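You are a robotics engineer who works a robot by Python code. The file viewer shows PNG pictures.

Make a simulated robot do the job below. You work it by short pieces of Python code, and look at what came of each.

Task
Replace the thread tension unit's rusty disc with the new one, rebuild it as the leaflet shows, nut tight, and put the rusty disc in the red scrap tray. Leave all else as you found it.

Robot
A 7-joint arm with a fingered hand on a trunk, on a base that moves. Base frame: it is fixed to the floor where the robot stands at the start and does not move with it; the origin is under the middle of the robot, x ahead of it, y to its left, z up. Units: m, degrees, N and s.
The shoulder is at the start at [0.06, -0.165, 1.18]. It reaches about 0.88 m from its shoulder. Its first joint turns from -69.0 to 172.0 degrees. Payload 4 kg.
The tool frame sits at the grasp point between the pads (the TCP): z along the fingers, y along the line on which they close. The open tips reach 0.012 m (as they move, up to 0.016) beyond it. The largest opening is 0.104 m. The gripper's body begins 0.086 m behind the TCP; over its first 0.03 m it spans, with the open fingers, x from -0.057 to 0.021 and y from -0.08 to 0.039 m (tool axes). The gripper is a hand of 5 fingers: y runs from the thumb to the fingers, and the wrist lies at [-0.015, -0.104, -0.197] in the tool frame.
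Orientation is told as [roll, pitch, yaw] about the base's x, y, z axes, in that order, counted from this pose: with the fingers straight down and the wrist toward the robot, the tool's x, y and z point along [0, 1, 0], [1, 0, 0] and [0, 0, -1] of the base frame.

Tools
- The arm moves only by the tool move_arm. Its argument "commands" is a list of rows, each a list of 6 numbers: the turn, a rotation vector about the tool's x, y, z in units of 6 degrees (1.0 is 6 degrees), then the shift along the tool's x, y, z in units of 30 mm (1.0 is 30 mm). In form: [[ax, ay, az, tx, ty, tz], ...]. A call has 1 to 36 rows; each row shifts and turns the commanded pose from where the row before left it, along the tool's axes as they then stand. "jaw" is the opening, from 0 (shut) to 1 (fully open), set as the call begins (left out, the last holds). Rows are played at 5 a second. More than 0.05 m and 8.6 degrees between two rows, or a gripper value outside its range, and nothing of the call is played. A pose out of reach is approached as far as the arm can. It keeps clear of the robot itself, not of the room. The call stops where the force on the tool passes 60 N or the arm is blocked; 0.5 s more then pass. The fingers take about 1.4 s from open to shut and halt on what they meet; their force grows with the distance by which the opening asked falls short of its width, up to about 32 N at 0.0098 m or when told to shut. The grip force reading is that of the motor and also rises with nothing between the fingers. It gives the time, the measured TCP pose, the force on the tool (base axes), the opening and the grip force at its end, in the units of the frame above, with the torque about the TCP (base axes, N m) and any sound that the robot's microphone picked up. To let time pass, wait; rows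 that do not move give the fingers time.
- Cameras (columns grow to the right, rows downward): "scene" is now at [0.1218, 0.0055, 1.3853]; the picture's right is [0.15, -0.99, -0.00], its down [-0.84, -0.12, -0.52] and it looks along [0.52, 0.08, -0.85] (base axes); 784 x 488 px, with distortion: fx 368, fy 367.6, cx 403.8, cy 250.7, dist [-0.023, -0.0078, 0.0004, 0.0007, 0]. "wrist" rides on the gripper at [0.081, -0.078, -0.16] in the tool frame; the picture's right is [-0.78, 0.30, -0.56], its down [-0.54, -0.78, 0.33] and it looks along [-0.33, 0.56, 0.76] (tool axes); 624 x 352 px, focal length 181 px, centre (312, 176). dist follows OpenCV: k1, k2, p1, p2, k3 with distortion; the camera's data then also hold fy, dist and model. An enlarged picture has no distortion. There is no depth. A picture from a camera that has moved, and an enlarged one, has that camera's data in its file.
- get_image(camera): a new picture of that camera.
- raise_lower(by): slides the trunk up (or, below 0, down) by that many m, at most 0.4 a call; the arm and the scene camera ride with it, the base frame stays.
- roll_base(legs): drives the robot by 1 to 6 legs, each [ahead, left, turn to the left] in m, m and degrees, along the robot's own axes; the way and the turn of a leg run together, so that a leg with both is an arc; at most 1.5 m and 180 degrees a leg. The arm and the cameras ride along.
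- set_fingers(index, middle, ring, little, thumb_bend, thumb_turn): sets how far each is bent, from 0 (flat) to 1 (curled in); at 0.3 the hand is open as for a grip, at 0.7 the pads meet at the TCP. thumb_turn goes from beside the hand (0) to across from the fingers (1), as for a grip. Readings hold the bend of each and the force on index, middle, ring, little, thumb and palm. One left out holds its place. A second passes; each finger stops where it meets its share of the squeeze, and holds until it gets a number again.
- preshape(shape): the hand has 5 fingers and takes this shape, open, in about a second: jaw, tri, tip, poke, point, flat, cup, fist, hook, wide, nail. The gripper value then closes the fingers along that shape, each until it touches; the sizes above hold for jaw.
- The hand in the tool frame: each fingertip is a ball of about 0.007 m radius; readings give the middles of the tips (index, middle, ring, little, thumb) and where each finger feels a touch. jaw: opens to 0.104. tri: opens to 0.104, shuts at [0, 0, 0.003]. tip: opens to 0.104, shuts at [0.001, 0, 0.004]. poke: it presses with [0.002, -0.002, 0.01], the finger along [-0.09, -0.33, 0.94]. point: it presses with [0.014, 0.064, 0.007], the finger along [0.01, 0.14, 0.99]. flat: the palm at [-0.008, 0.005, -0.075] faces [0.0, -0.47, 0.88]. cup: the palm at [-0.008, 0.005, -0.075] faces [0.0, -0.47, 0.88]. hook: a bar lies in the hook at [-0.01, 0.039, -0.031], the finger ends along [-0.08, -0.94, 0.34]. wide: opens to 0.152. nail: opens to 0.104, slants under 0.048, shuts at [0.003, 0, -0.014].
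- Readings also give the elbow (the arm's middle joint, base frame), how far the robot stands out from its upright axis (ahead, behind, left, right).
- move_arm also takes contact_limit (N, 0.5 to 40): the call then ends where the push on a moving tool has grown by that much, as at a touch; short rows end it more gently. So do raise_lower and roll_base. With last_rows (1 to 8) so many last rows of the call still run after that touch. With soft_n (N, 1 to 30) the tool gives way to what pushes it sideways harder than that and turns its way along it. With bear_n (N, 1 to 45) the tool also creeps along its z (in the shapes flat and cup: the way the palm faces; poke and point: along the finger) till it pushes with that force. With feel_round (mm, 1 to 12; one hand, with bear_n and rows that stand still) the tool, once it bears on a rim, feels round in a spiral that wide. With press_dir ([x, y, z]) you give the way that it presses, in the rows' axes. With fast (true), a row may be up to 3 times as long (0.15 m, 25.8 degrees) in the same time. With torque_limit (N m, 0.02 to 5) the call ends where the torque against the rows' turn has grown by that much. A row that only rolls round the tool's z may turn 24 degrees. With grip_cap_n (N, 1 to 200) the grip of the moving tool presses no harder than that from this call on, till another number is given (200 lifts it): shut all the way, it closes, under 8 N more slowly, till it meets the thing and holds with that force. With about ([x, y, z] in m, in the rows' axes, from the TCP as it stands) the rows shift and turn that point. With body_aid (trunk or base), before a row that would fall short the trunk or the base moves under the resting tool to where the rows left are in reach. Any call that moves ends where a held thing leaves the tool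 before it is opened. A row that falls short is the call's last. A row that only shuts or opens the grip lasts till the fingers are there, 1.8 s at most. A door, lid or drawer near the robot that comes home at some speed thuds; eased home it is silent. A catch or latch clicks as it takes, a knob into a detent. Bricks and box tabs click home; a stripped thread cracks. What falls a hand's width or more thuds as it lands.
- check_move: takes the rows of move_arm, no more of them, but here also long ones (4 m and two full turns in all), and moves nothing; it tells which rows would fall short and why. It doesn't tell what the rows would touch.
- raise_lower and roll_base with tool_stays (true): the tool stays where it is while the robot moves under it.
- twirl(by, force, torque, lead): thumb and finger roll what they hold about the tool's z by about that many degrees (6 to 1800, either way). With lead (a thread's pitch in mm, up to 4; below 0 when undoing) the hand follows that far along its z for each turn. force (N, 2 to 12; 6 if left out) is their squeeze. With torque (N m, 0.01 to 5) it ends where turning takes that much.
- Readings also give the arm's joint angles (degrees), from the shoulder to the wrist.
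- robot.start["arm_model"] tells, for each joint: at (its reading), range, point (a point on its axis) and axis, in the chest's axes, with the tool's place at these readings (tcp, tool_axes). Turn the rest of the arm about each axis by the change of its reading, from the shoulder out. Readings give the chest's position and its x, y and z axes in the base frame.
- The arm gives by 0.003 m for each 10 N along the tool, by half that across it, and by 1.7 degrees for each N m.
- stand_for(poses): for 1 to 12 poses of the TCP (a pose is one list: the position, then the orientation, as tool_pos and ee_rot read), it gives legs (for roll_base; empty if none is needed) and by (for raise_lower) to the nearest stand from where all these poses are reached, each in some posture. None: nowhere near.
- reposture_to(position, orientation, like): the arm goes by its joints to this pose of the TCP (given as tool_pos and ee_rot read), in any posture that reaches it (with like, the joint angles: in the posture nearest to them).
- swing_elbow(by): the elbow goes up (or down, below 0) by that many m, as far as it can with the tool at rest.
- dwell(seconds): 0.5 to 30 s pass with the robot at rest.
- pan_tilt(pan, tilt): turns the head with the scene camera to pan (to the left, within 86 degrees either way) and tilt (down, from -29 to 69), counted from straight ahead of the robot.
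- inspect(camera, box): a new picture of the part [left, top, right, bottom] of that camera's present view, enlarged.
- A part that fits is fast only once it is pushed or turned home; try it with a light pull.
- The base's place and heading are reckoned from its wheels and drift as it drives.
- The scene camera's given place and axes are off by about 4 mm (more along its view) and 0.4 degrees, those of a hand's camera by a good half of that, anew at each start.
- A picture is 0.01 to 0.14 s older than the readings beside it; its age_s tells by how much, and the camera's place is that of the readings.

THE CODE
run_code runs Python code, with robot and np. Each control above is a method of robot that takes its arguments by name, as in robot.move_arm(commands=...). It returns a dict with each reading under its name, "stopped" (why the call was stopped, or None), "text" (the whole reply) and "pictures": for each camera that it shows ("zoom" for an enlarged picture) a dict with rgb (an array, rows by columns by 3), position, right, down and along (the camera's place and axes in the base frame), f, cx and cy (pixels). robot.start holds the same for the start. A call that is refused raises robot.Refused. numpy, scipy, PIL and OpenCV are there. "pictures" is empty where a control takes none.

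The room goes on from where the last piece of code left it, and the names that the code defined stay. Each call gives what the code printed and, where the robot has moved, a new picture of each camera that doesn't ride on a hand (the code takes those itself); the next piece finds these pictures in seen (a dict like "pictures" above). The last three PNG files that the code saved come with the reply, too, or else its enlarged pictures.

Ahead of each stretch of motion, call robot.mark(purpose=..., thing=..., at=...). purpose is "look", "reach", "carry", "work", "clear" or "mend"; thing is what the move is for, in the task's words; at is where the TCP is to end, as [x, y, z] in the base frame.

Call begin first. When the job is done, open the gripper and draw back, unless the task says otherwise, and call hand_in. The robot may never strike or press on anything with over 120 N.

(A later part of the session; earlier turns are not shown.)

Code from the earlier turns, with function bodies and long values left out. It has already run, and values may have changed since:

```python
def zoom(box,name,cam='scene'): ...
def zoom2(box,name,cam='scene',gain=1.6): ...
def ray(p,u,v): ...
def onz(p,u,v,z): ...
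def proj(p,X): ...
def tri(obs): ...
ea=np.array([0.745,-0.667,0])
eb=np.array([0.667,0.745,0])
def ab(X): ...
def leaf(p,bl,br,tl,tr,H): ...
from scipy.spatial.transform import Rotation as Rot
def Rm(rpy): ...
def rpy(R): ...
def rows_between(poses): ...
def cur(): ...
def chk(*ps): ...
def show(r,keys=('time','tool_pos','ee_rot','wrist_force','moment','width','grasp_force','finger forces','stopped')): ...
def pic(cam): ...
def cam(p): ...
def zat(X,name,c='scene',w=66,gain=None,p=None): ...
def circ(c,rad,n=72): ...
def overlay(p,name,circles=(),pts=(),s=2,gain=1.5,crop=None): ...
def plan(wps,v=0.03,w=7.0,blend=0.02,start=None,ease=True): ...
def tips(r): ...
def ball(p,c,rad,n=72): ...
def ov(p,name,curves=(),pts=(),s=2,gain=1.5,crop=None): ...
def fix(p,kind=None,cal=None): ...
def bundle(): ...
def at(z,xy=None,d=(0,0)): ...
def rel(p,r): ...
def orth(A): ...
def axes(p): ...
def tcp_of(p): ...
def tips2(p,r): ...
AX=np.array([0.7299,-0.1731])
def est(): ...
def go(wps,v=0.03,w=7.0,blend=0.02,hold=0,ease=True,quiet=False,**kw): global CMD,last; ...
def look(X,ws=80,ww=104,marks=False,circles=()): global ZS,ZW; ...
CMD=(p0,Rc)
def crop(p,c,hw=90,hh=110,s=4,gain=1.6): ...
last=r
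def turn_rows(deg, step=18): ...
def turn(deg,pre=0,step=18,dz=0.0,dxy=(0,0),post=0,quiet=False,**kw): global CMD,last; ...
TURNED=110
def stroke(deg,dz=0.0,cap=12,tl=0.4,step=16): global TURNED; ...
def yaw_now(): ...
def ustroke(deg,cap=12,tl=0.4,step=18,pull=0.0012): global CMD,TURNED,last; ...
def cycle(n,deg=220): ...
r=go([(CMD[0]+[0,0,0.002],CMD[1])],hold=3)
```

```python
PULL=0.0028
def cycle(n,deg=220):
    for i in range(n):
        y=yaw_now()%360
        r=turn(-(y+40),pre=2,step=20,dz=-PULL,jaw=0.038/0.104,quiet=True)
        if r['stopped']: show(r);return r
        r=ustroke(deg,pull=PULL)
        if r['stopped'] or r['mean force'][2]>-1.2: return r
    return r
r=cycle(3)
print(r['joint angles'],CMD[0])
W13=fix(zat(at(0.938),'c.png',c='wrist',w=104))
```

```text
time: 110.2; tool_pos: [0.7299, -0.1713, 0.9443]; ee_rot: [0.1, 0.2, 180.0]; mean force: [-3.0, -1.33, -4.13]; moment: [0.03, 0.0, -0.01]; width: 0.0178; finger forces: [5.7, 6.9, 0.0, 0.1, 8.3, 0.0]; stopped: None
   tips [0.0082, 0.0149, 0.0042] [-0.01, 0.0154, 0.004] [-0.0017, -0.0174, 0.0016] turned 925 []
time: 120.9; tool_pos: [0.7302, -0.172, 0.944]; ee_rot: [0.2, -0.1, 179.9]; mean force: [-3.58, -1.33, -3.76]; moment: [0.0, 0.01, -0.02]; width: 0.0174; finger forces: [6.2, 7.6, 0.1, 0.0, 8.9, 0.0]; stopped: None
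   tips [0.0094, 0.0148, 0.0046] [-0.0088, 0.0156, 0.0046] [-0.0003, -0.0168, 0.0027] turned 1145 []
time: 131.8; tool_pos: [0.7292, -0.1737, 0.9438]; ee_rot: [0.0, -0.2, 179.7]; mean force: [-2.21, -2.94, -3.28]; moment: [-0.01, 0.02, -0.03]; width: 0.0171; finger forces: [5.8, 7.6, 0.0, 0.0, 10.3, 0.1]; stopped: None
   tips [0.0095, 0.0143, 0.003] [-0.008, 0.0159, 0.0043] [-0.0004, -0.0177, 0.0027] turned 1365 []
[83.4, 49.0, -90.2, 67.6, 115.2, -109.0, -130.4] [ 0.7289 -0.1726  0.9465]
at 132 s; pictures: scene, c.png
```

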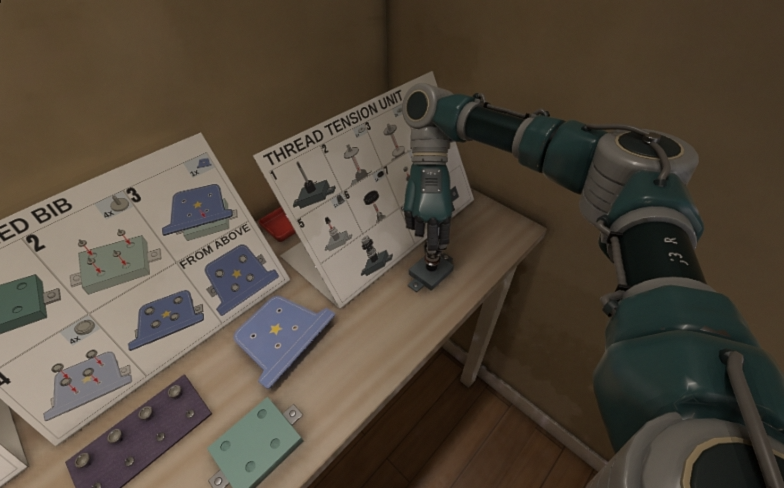

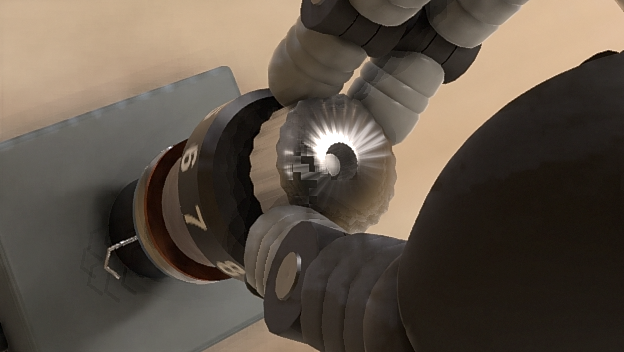

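```python
def cycle(n,deg=220):
    for i in range(n):
        y=yaw_now()%360
        f=np.array(last['mean force'][:2]);dxy=np.clip(f*0.00012,-0.0005,0.0005)
        r=turn(-(y+40),pre=2,step=20,dz=-PULL,dxy=tuple(dxy),jaw=0.038/0.104,quiet=True)
        if r['stopped']: show(r);return r
        r=ustroke(deg,pull=PULL)
        if r['stopped'] or r['mean force'][2]>-1.2: return r
    return r
r=cycle(3)
print(r['joint angles'],CMD[0])
W13=fix(zat(at(0.938),'c.png',c='wrist',w=104))
```

```text
time: 142.5; tool_pos: [0.7301, -0.1722, 0.9457]; ee_rot: [0.0, 0.1, 179.6]; mean force: [-1.62, 0.6, -0.54]; moment: [0.01, 0.01, -0.03]; width: 0.0181; finger forces: [4.7, 8.0, 0.0, 0.0, 10.2, 0.0]; stopped: None
   tips [0.0079, 0.0152, 0.0043] [-0.0095, 0.0129, 0.0039] [0.0002, -0.0171, 0.0028] turned 1585 []
[82.3, 49.0, -88.7, 67.7, 114.3, -108.9, -130.2] [ 0.7286 -0.173   0.9471]
at 143 s; pictures: scene, c.png
```

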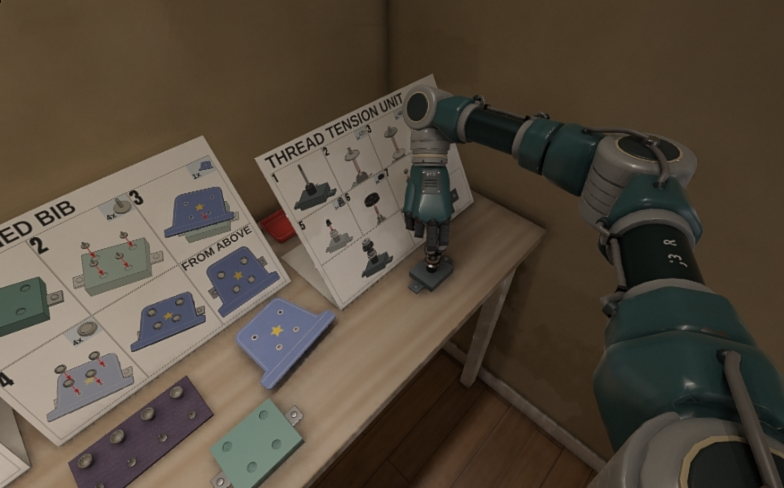

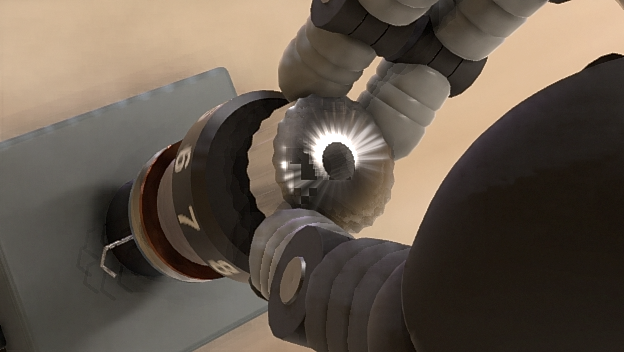

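```python
Sx=fix(pic('scene'))
for n,uv in [('bib low',(268,388)),('bib right',(336,314)),('green r',(303,436)),('green tab',(300,412)),('edge1',(330,468)),('edge2',(500,278)),('leaf BL',(343,309)),('leaf BR',(473,205))]:
    X=onz(Sx,*uv,0.852);print(n,X,ab(X))
def AB(a,b): return (a*ea+b*eb)[:2]
robot.mark(purpose='carry',thing='nut',at=[*AB(0.39,0.30),0.862])
r=go([(CMD[0]+[0,0,0.018],CMD[1])],v=0.005,contact_limit=4)
Z14,W14=look(at(0.945))
```

```text
bib low [0.4941 0.0954 0.852 ] [0.3044 0.4006 0.852 ]
bib right [0.6332 0.0051 0.852 ] [0.4683 0.4261 0.852 ]
green r [0.424  0.0259 0.852 ] [0.2986 0.3021 0.852 ]
green tab [0.4581 0.0369 0.852 ] [0.3166 0.3331 0.852 ]
edge1 [ 0.383  -0.0196  0.852 ] [0.2985 0.2409 0.852 ]
edge2 [ 0.7209 -0.3095  0.852 ] [0.7435 0.2502 0.852 ]
leaf BL [ 0.6442 -0.0065  0.852 ] [0.4842 0.4249 0.852 ]
leaf BR [ 0.9398 -0.2806  0.852 ] [0.8873 0.4179 0.852 ]
time: 144.1; tool_pos: [0.7315, -0.1724, 0.9651]; ee_rot: [0.0, 0.1, 179.6]; wrist_force: [0.0, 0.3, -0.4]; moment: [0.0, 0.05, 0.0]; width: 0.0174; grasp_force: 8.7; finger forces: [3.1, 5.8, 0.0, 0.1, 7.2, 0.0]; stopped: None
   cam tcp [ 0.7299 -0.1728  0.9646]
cam tcp [ 0.7299 -0.1728  0.9646] [  0.0221   0.1955 179.4969]
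at 144 s; pictures: scene, a.png, b.png
```

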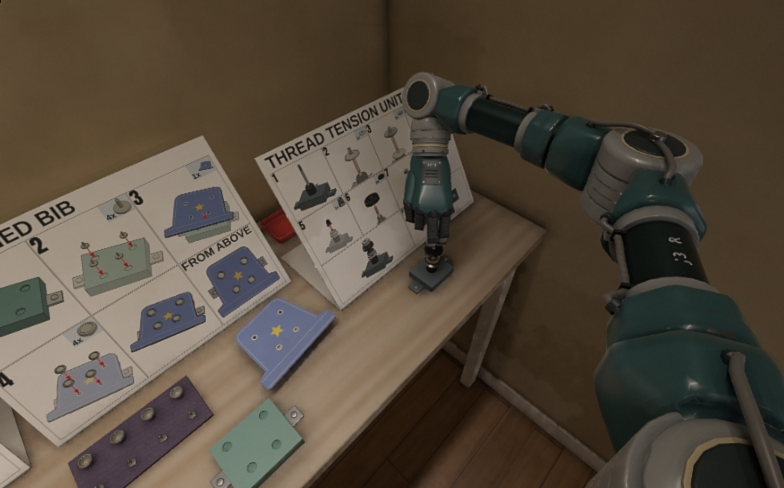

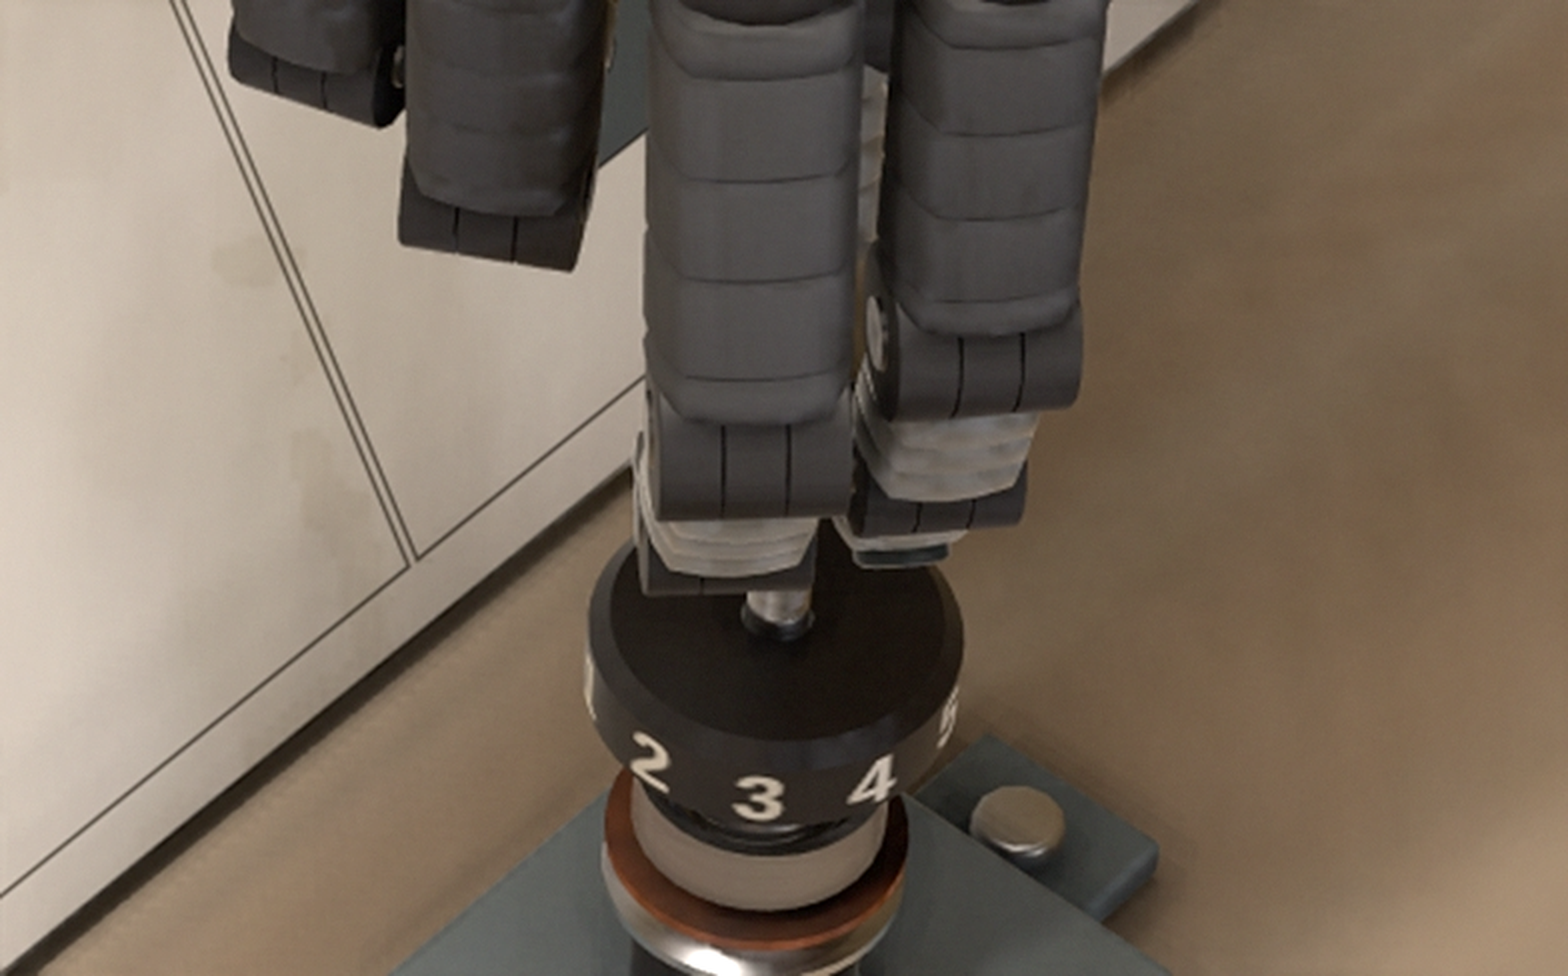

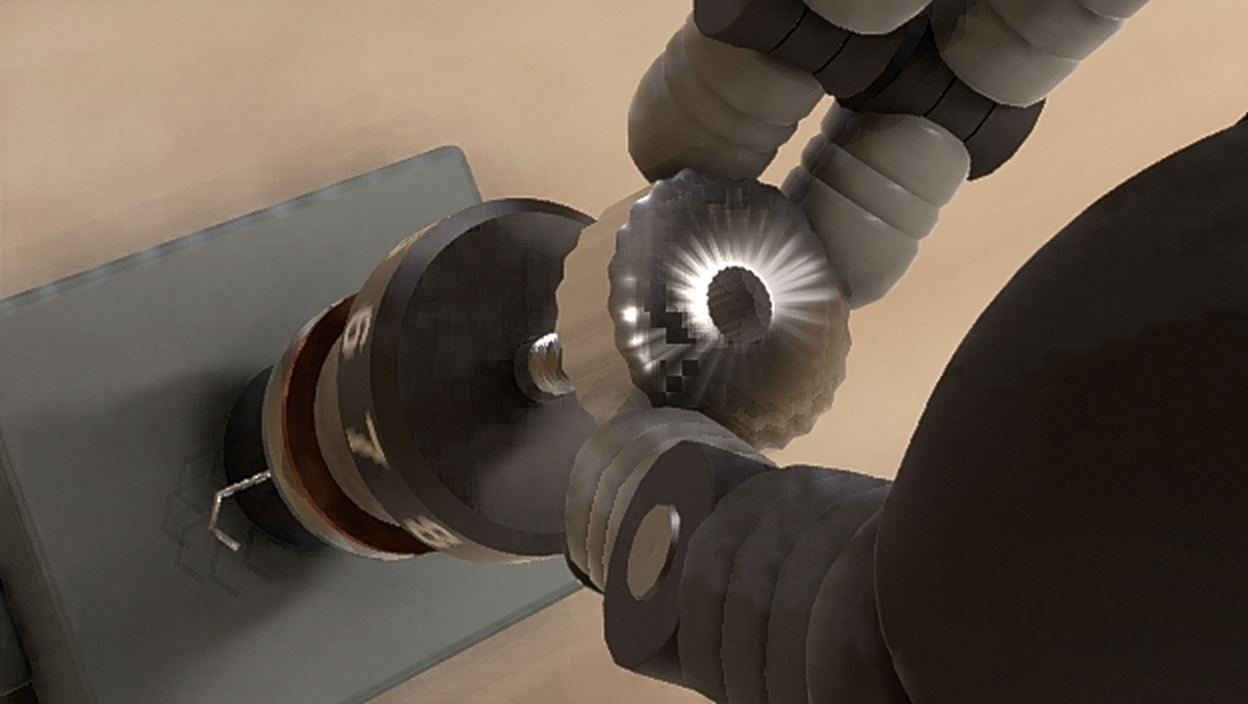

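```python
NUT=AB(0.79,0.32);O=[0,0,90]
robot.mark(purpose='carry',thing='nut',at=at(0.862,NUT))
r=go([(at(0.972,AX*0.6+NUT*0.4),[0,0,140]),(at(0.94,NUT),[0,0,100]),(at(0.872,NUT),O)],v=0.025,w=8)
r=go([(at(0.852,NUT),O)],v=0.002,ease=False,contact_limit=2.0)
print(r['text'])
Z15,W15=look(at(0.858,NUT),marks=False)
```

```text
time: 147.6; tool_pos: [0.8035, -0.2887, 0.8733]; ee_rot: [-0.3, 0.3, 90.0]; wrist_force: [-0.3, 0.7, -0.5]; moment: [-0.02, 0.01, 0.07]; width: 0.0179; grasp_force: 8.2; finger forces: [2.9, 6.8, 0.1, 0.1, 7.8, 0.1]; stopped: None
   cam tcp [ 0.8043 -0.2898  0.8723]
time: 149.5; tool_pos: [0.8035, -0.2888, 0.8626]; ee_rot: [-0.3, 0.2, 90.1]; wrist_force: [-1.1, 0.0, 0.6]; moment: [-0.02, 0.03, 0.0]; width: 0.0169; grasp_force: 11.9; finger forces: [4.9, 8.0, 0.0, 0.0, 10.8, 0.1]; stopped: stopped in row 7: the force on the tool changed by as much as was asked; the commanded pose now lies on the row's line, as far along as the tool got
   cam tcp [ 0.8042 -0.2894  0.8625]
time: 149.5
tool_pos: [0.8035, -0.2888, 0.8626]
ee_rot: [-0.3, 0.2, 90.1]
wrist_force: [-1.1, 0.0, 0.6]
moment: [-0.02, 0.03, 0.0]
width: 0.0169
grasp_force: 11.9
shape: tri
bend: [0.64, 0.66, 1.0, 1.0, 0.62, 1.0]
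finger forces: [4.9, 8.0, 0.0, 0.0, 10.8, 0.1]
fingertips: [[0.0079, 0.0152, 0.0043], [-0.0091, 0.013, 0.003], [-0.0258, -0.0038, -0.0661], [-0.0371, -0.0066, -0.0709], [0.0, -0.0173, 0.0035]]
touch: [[0.0056, 0.0099, 0.0037], [-0.0065, 0.0088, 0.0029], -, -, [-0.0006, -0.014, 0.0031]]
joint angles: [68.6, 71.4, -85.6, 67.2, 128.1, -62.2, -82.4]
elbow: [0.5253, -0.49, 1.1569]
joints allow a turn about the tool's z of: [40.0, -100.0]
trunk travel left (down, up): [-0.698, 0.212]
robot x, y, heading: [0.1459, -0.1444, 27.5]
stands out: [0.585, 0.24, 0.24, 0.59]
chest position: [0.1478, -0.148, 1.2039]
chest axes: [[0.8877, 0.4604, -0.002], [-0.4604, 0.8877, 0.0041], [0.0037, -0.0027, 1.0]]
head pan, tilt: [-26.9, 48.1]
stopped in row 7: the force on the tool changed by as much as was asked; the commanded pose now lies on the row's line, as far along as the tool got
cam tcp [ 0.8042 -0.2894  0.8625] [-0.3895  0.2267 90.0288]
at 150 s; pictures: scene, a.png, b.png
```

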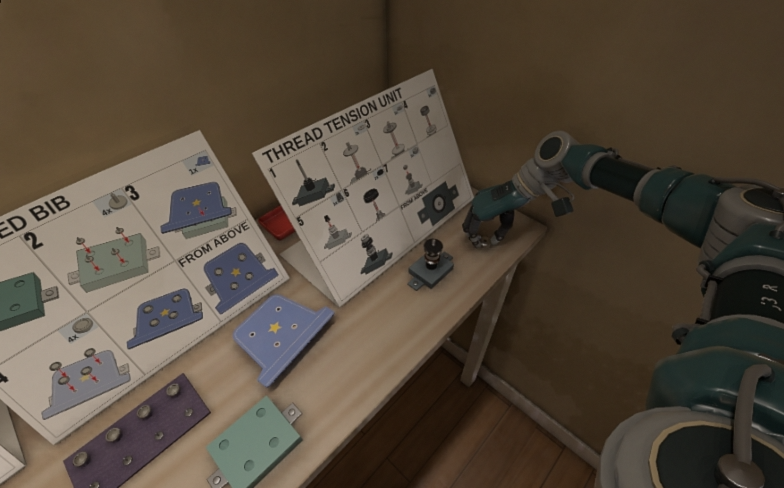

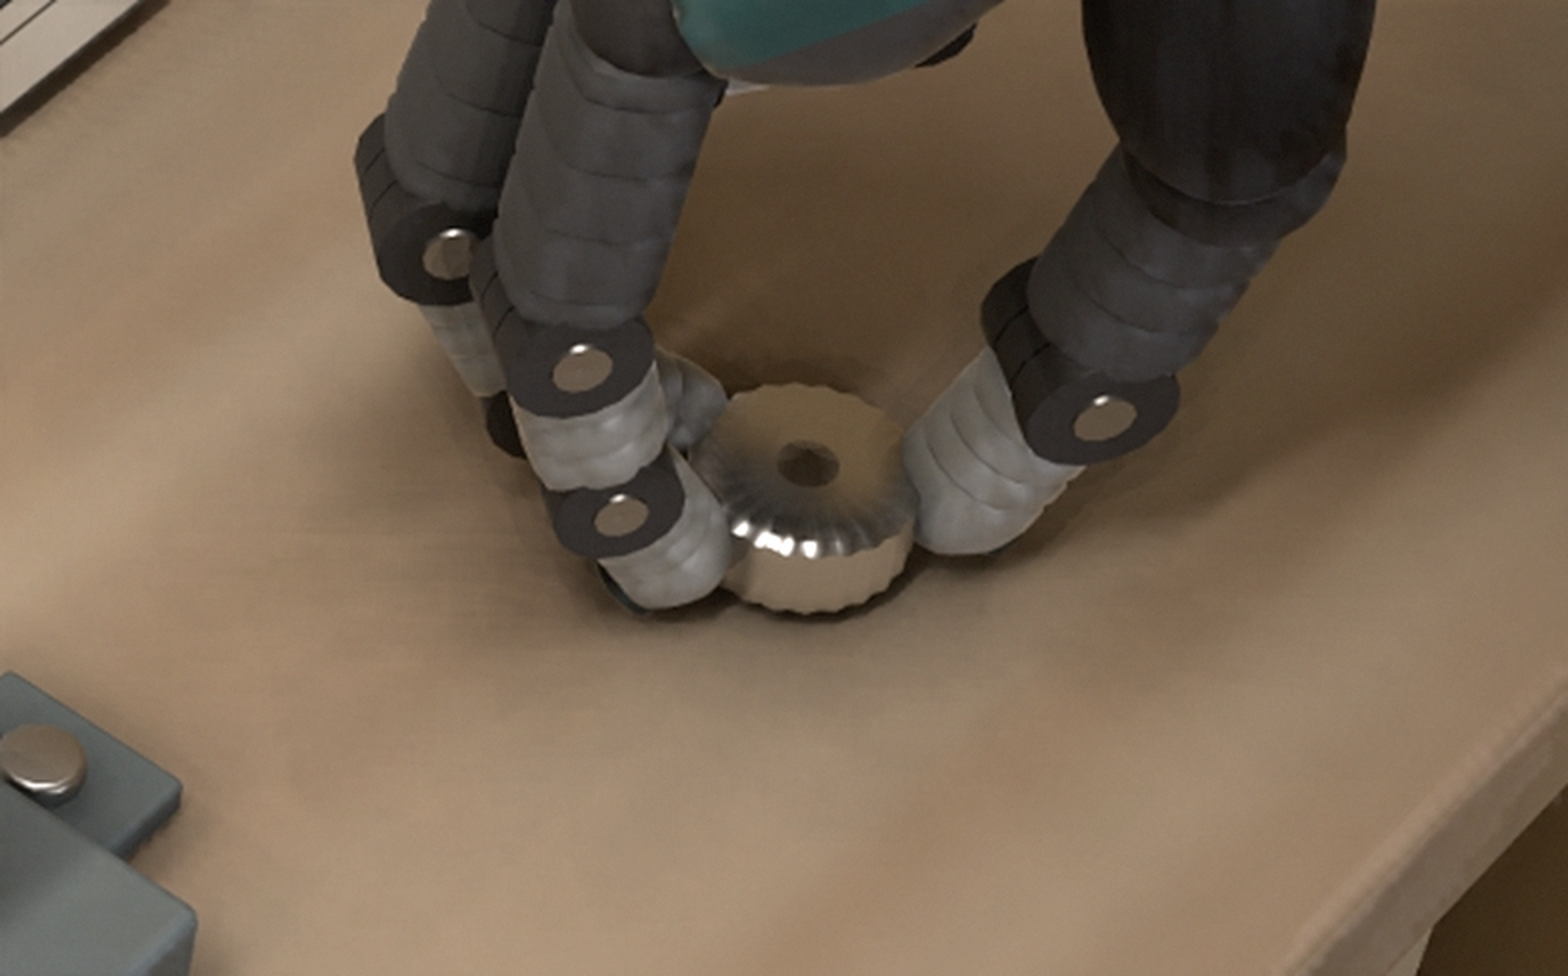

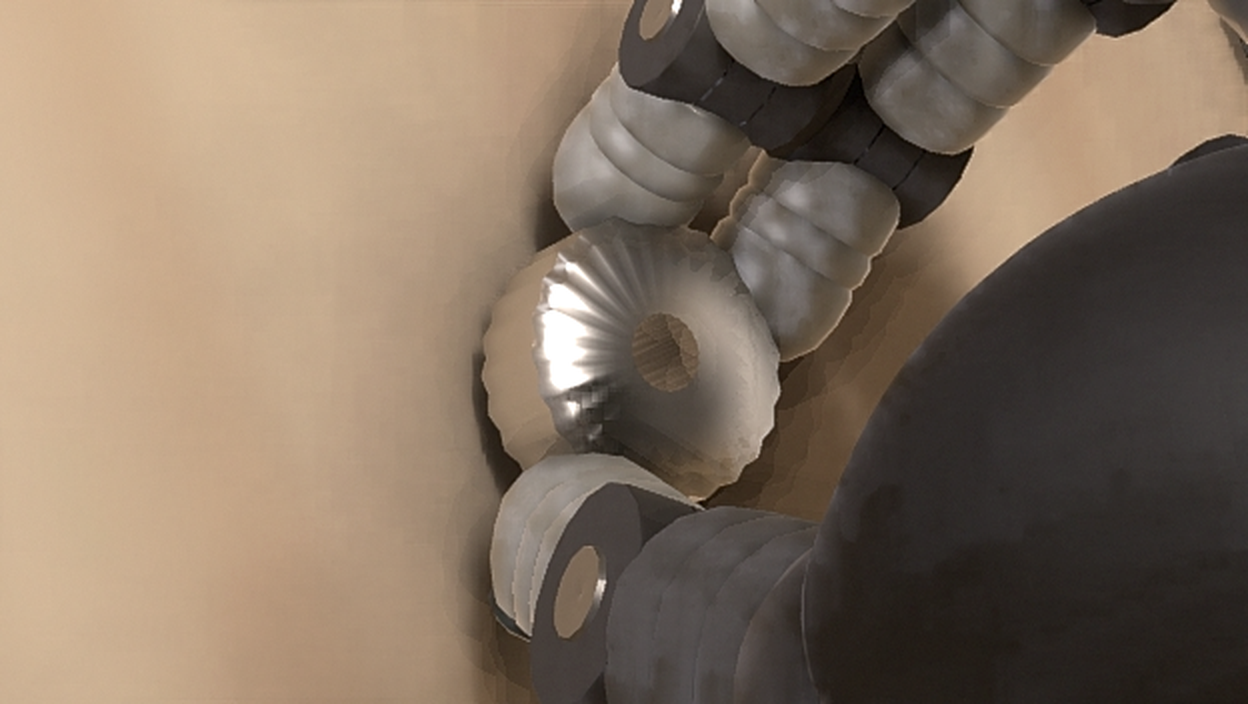

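```python
NUT=np.array([0.8040,-0.2892]);ZT=0.8625
CMD=(np.array([*NUT,ZT]),Rm([-0.3,0.2,90.05]))
robot.mark(purpose='clear',thing='nut',at=at(0.89,NUT))
r=go([(at(ZT+0.0005,NUT),CMD[1])],jaw=0.036/0.104,hold=2,quiet=True)
Wn=fix(zat(at(0.858,NUT),'c.png',c='wrist',w=104))
robot.mark(purpose='reach',thing='dial',at=at(0.9265))
r=go([(at(0.895,NUT),O),(at(0.975,NUT*0.8+AX*0.2),O),(at(0.98),O),(at(0.945),O)],v=0.025,blend=0.03,jaw=0.052/0.104)
Z16,W16=look(at(0.93),circles=[(at(0.9419),0.002),(at(0.9257),0.018)],marks=True)
```

```text
time: 154.2; tool_pos: [0.7296, -0.1725, 0.943]; ee_rot: [0.2, 0.3, 89.6]; wrist_force: [0.4, -0.3, 0.5]; moment: [-0.02, -0.03, 0.0]; width: 0.0508; grasp_force: 0.1; finger forces: [0.0, 0.1, 0.0, 0.0, 0.0, 0.0]; stopped: None
   cam tcp [ 0.7306 -0.1727  0.9455]
cam tcp [ 0.7306 -0.1727  0.9455] [ 0.1807  0.1049 89.6566]
at 154 s; pictures: scene, c.png, a.png, b.png
```

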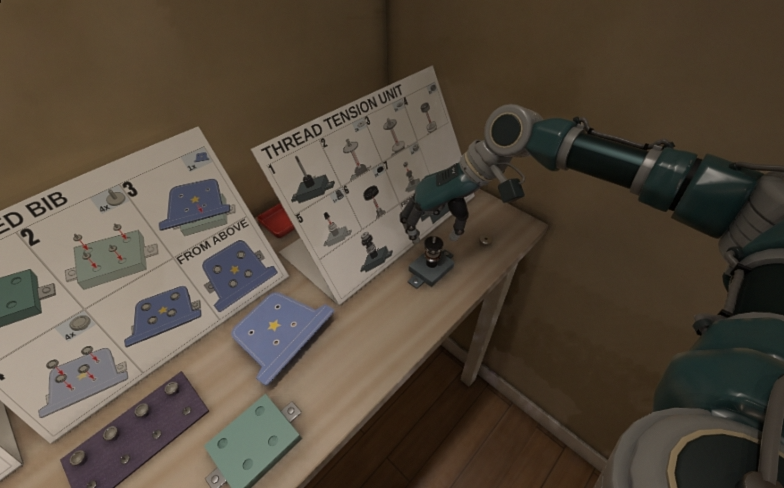

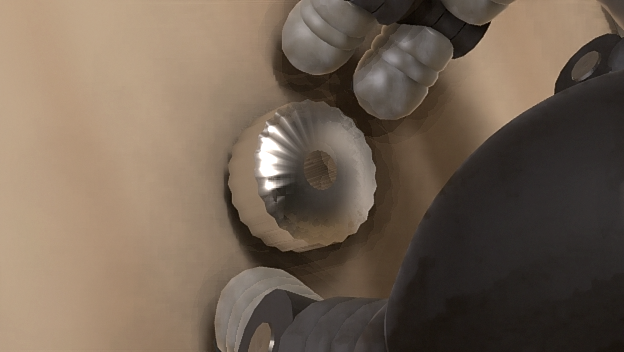

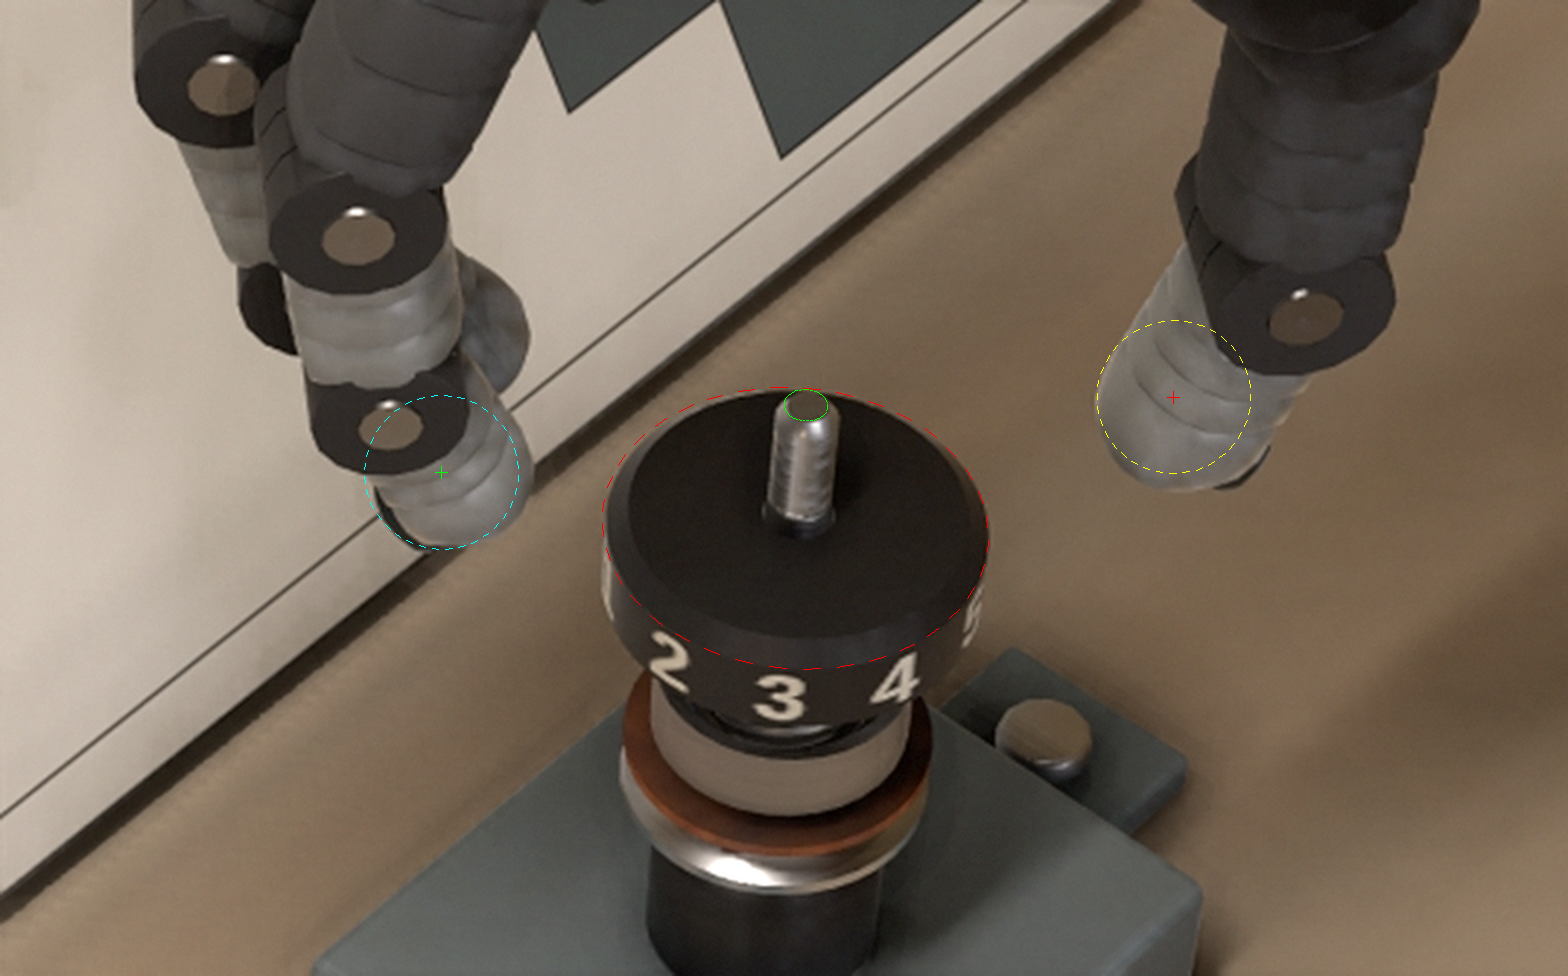

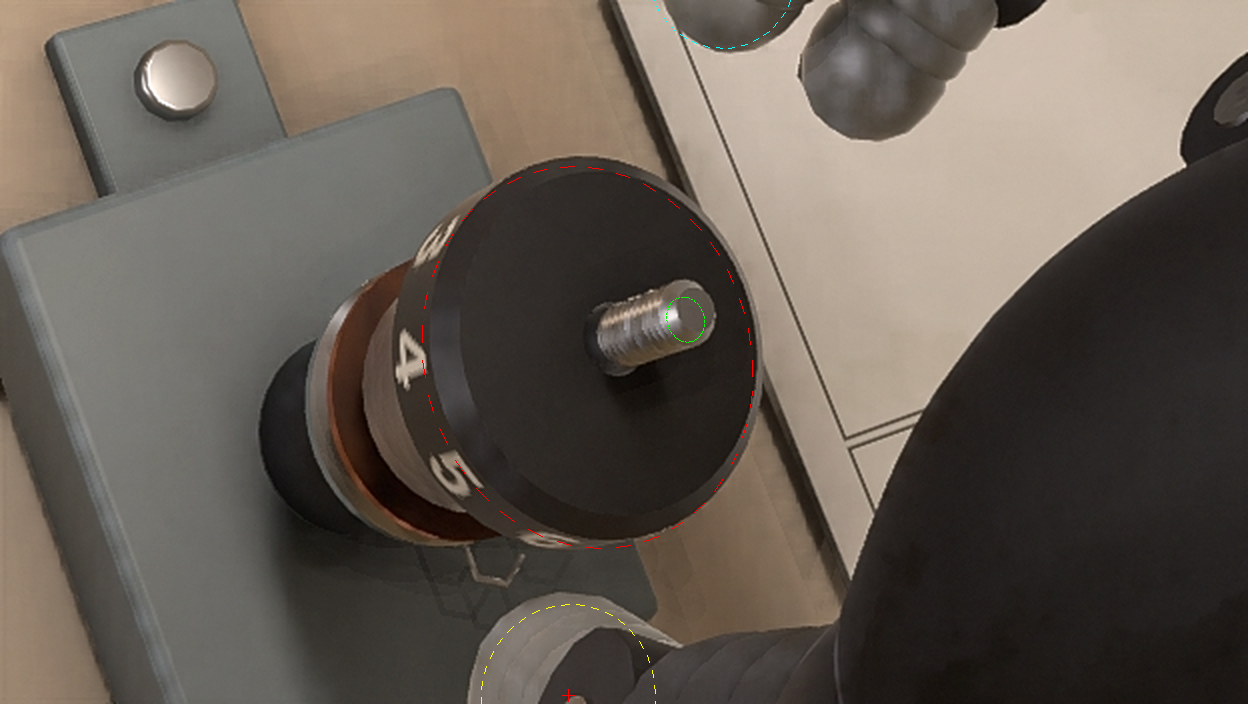

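```python
r=go([(at(0.9268),O)],v=0.008,quiet=True)
r=go([(at(0.9268),O)],jaw=0,grip_cap_n=8,hold=4)
print(r['fingertips'],r.get('touch'),r['mean force'])
Wd0=fix(zat(at(0.925),'c.png',c='wrist',w=104));Zd0=fix(zat(at(0.925),'a.png',w=80))
DIAL=AB(0.42,0.345)
robot.mark(purpose='carry',thing='dial',at=at(0.863,DIAL))
r=go([(at(0.962),O)],v=0.005,contact_limit=4)
Z17,W17=look(at(0.935),ws=100);r17=last
```

```text
time: 157.7; tool_pos: [0.7302, -0.1726, 0.9274]; ee_rot: [0.2, 0.3, 89.6]; wrist_force: [-0.3, 0.3, 0.6]; moment: [0.0, -0.03, -0.03]; width: 0.0291; grasp_force: 5.4; finger forces: [2.8, 2.0, 0.0, 0.0, 4.1, 0.0]; stopped: None
   cam tcp [ 0.7298 -0.1719  0.9261]
[[0.0091, 0.0214, 0.004], [-0.0093, 0.0199, 0.0041], [-0.0251, -0.0073, -0.0622], [-0.0357, -0.008, -0.0673], [0.0, -0.0234, 0.0029]] [[0.0058, 0.0158, 0.0036], [-0.0063, 0.0146, 0.004], None, None, [0.0005, -0.0184, 0.0035]] [0.01, 0.44, 0.02]
time: 160.0; tool_pos: [0.7302, -0.1719, 0.9617]; ee_rot: [0.2, 0.3, 89.6]; wrist_force: [0.8, 0.3, -0.7]; moment: [0.02, 0.0, 0.0]; width: 0.0287; grasp_force: 5.4; finger forces: [2.7, 1.8, 0.1, 0.0, 4.5, 0.0]; stopped: None
   cam tcp [ 0.7304 -0.173   0.9618]
cam tcp [ 0.7304 -0.173   0.9618] [ 0.1887  0.2336 89.4661]
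at 160 s; pictures: scene, c.png, a.png, b.png
```

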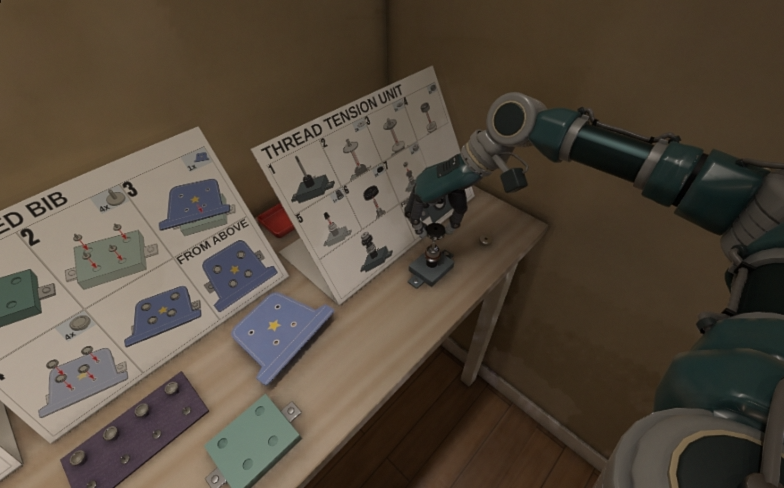

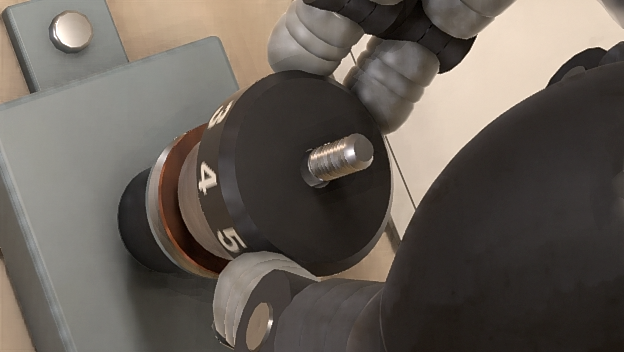

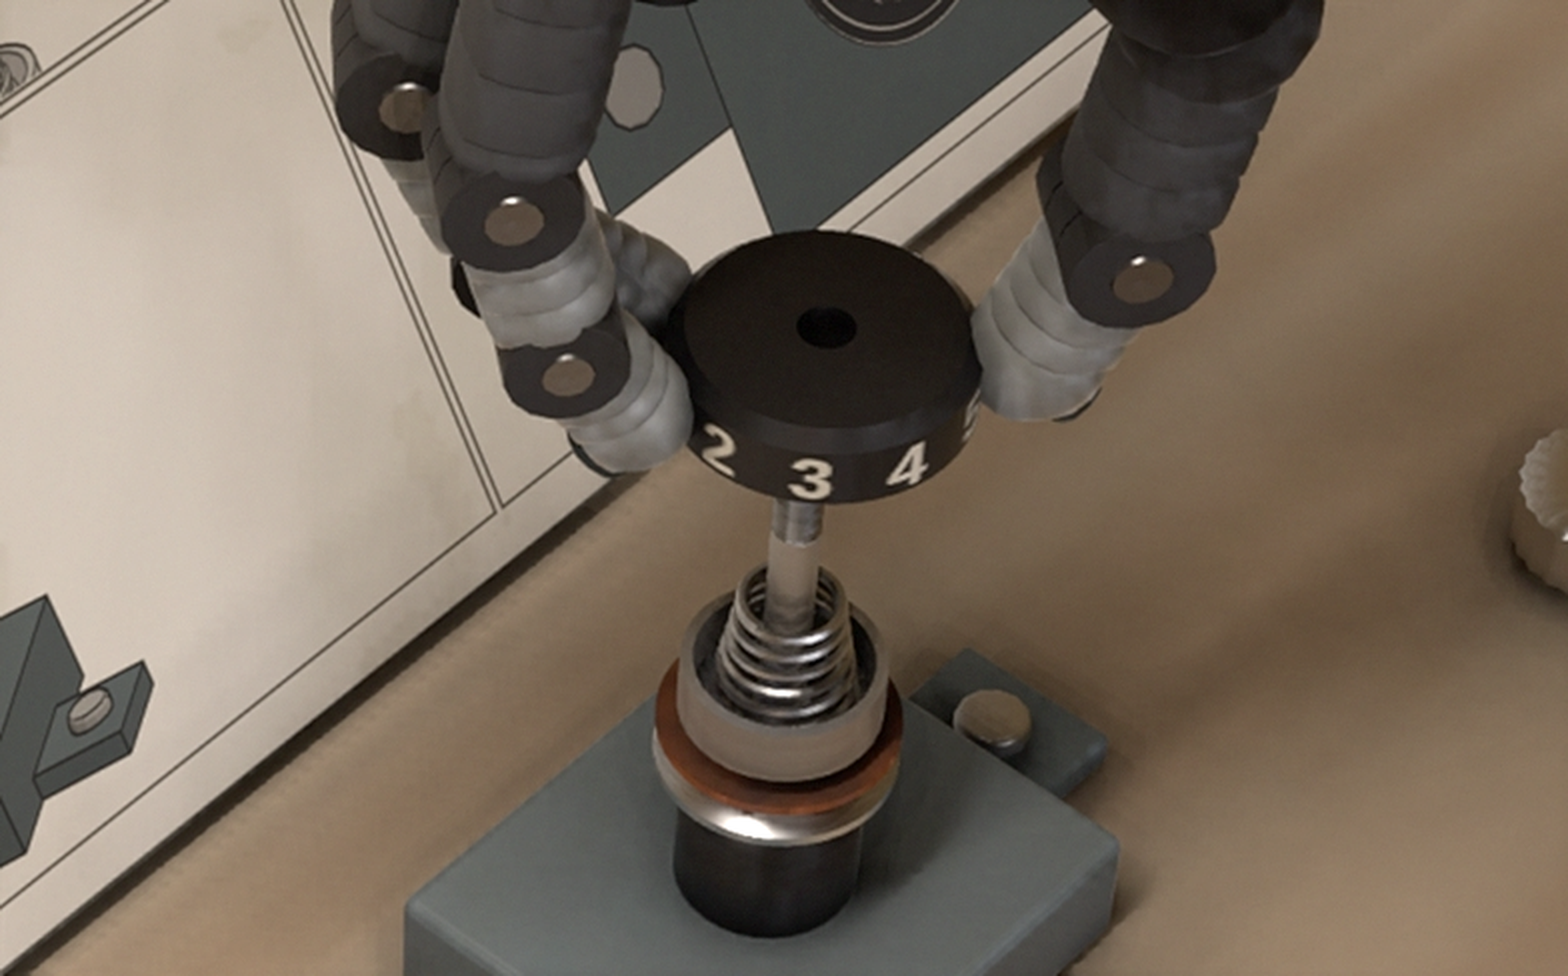

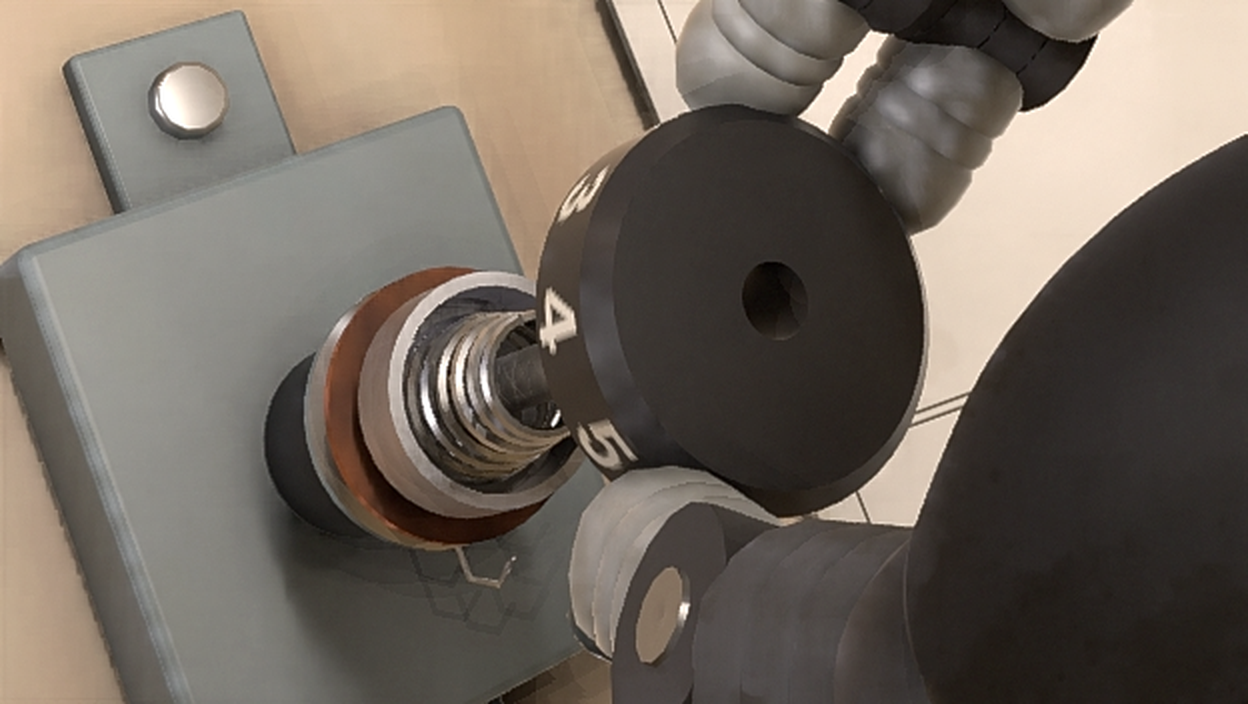

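```python
DIAL=AB(0.455,0.33);CUP=AB(0.53,0.33);RUST=AB(0.38,0.33)
print(DIAL,CUP,RUST)
robot.mark(purpose='carry',thing='dial',at=at(0.863,DIAL))
r=go([(at(0.968,AX*0.8+DIAL*0.2),O),(at(0.93,DIAL),O),(at(0.871,DIAL),O)],v=0.028,blend=0.03,quiet=True)
r=go([(at(0.856,DIAL),O)],v=0.002,ease=False,contact_limit=2.0)
print(r['joint angles'],r['elbow'])
Z18,W18=look(at(0.858,DIAL))
```

```text
[ 0.5591 -0.0576] [ 0.615  -0.1077] [ 0.5032 -0.0076]
time: 164.8; tool_pos: [0.5591, -0.0566, 0.8615]; ee_rot: [0.2, -0.3, 90.1]; wrist_force: [1.2, 0.3, 0.9]; moment: [0.01, -0.04, 0.01]; width: 0.0286; grasp_force: 6.4; finger forces: [5.0, 2.1, 0.0, 0.0, 6.2, 0.0]; stopped: stopped in row 8: the force on the tool changed by as much as was asked; the commanded pose now lies on the row's line, as far along as the tool got
   cam tcp [ 0.5588 -0.0563  0.8614]
[67.6, 66.9, -90.0, 124.9, 73.2, -41.3, -4.0] [0.5381, -0.4717, 1.1327]
cam tcp [ 0.5588 -0.0563  0.8614] [ 0.173  -0.2902 89.9493]
at 165 s; pictures: scene, a.png, b.png
```

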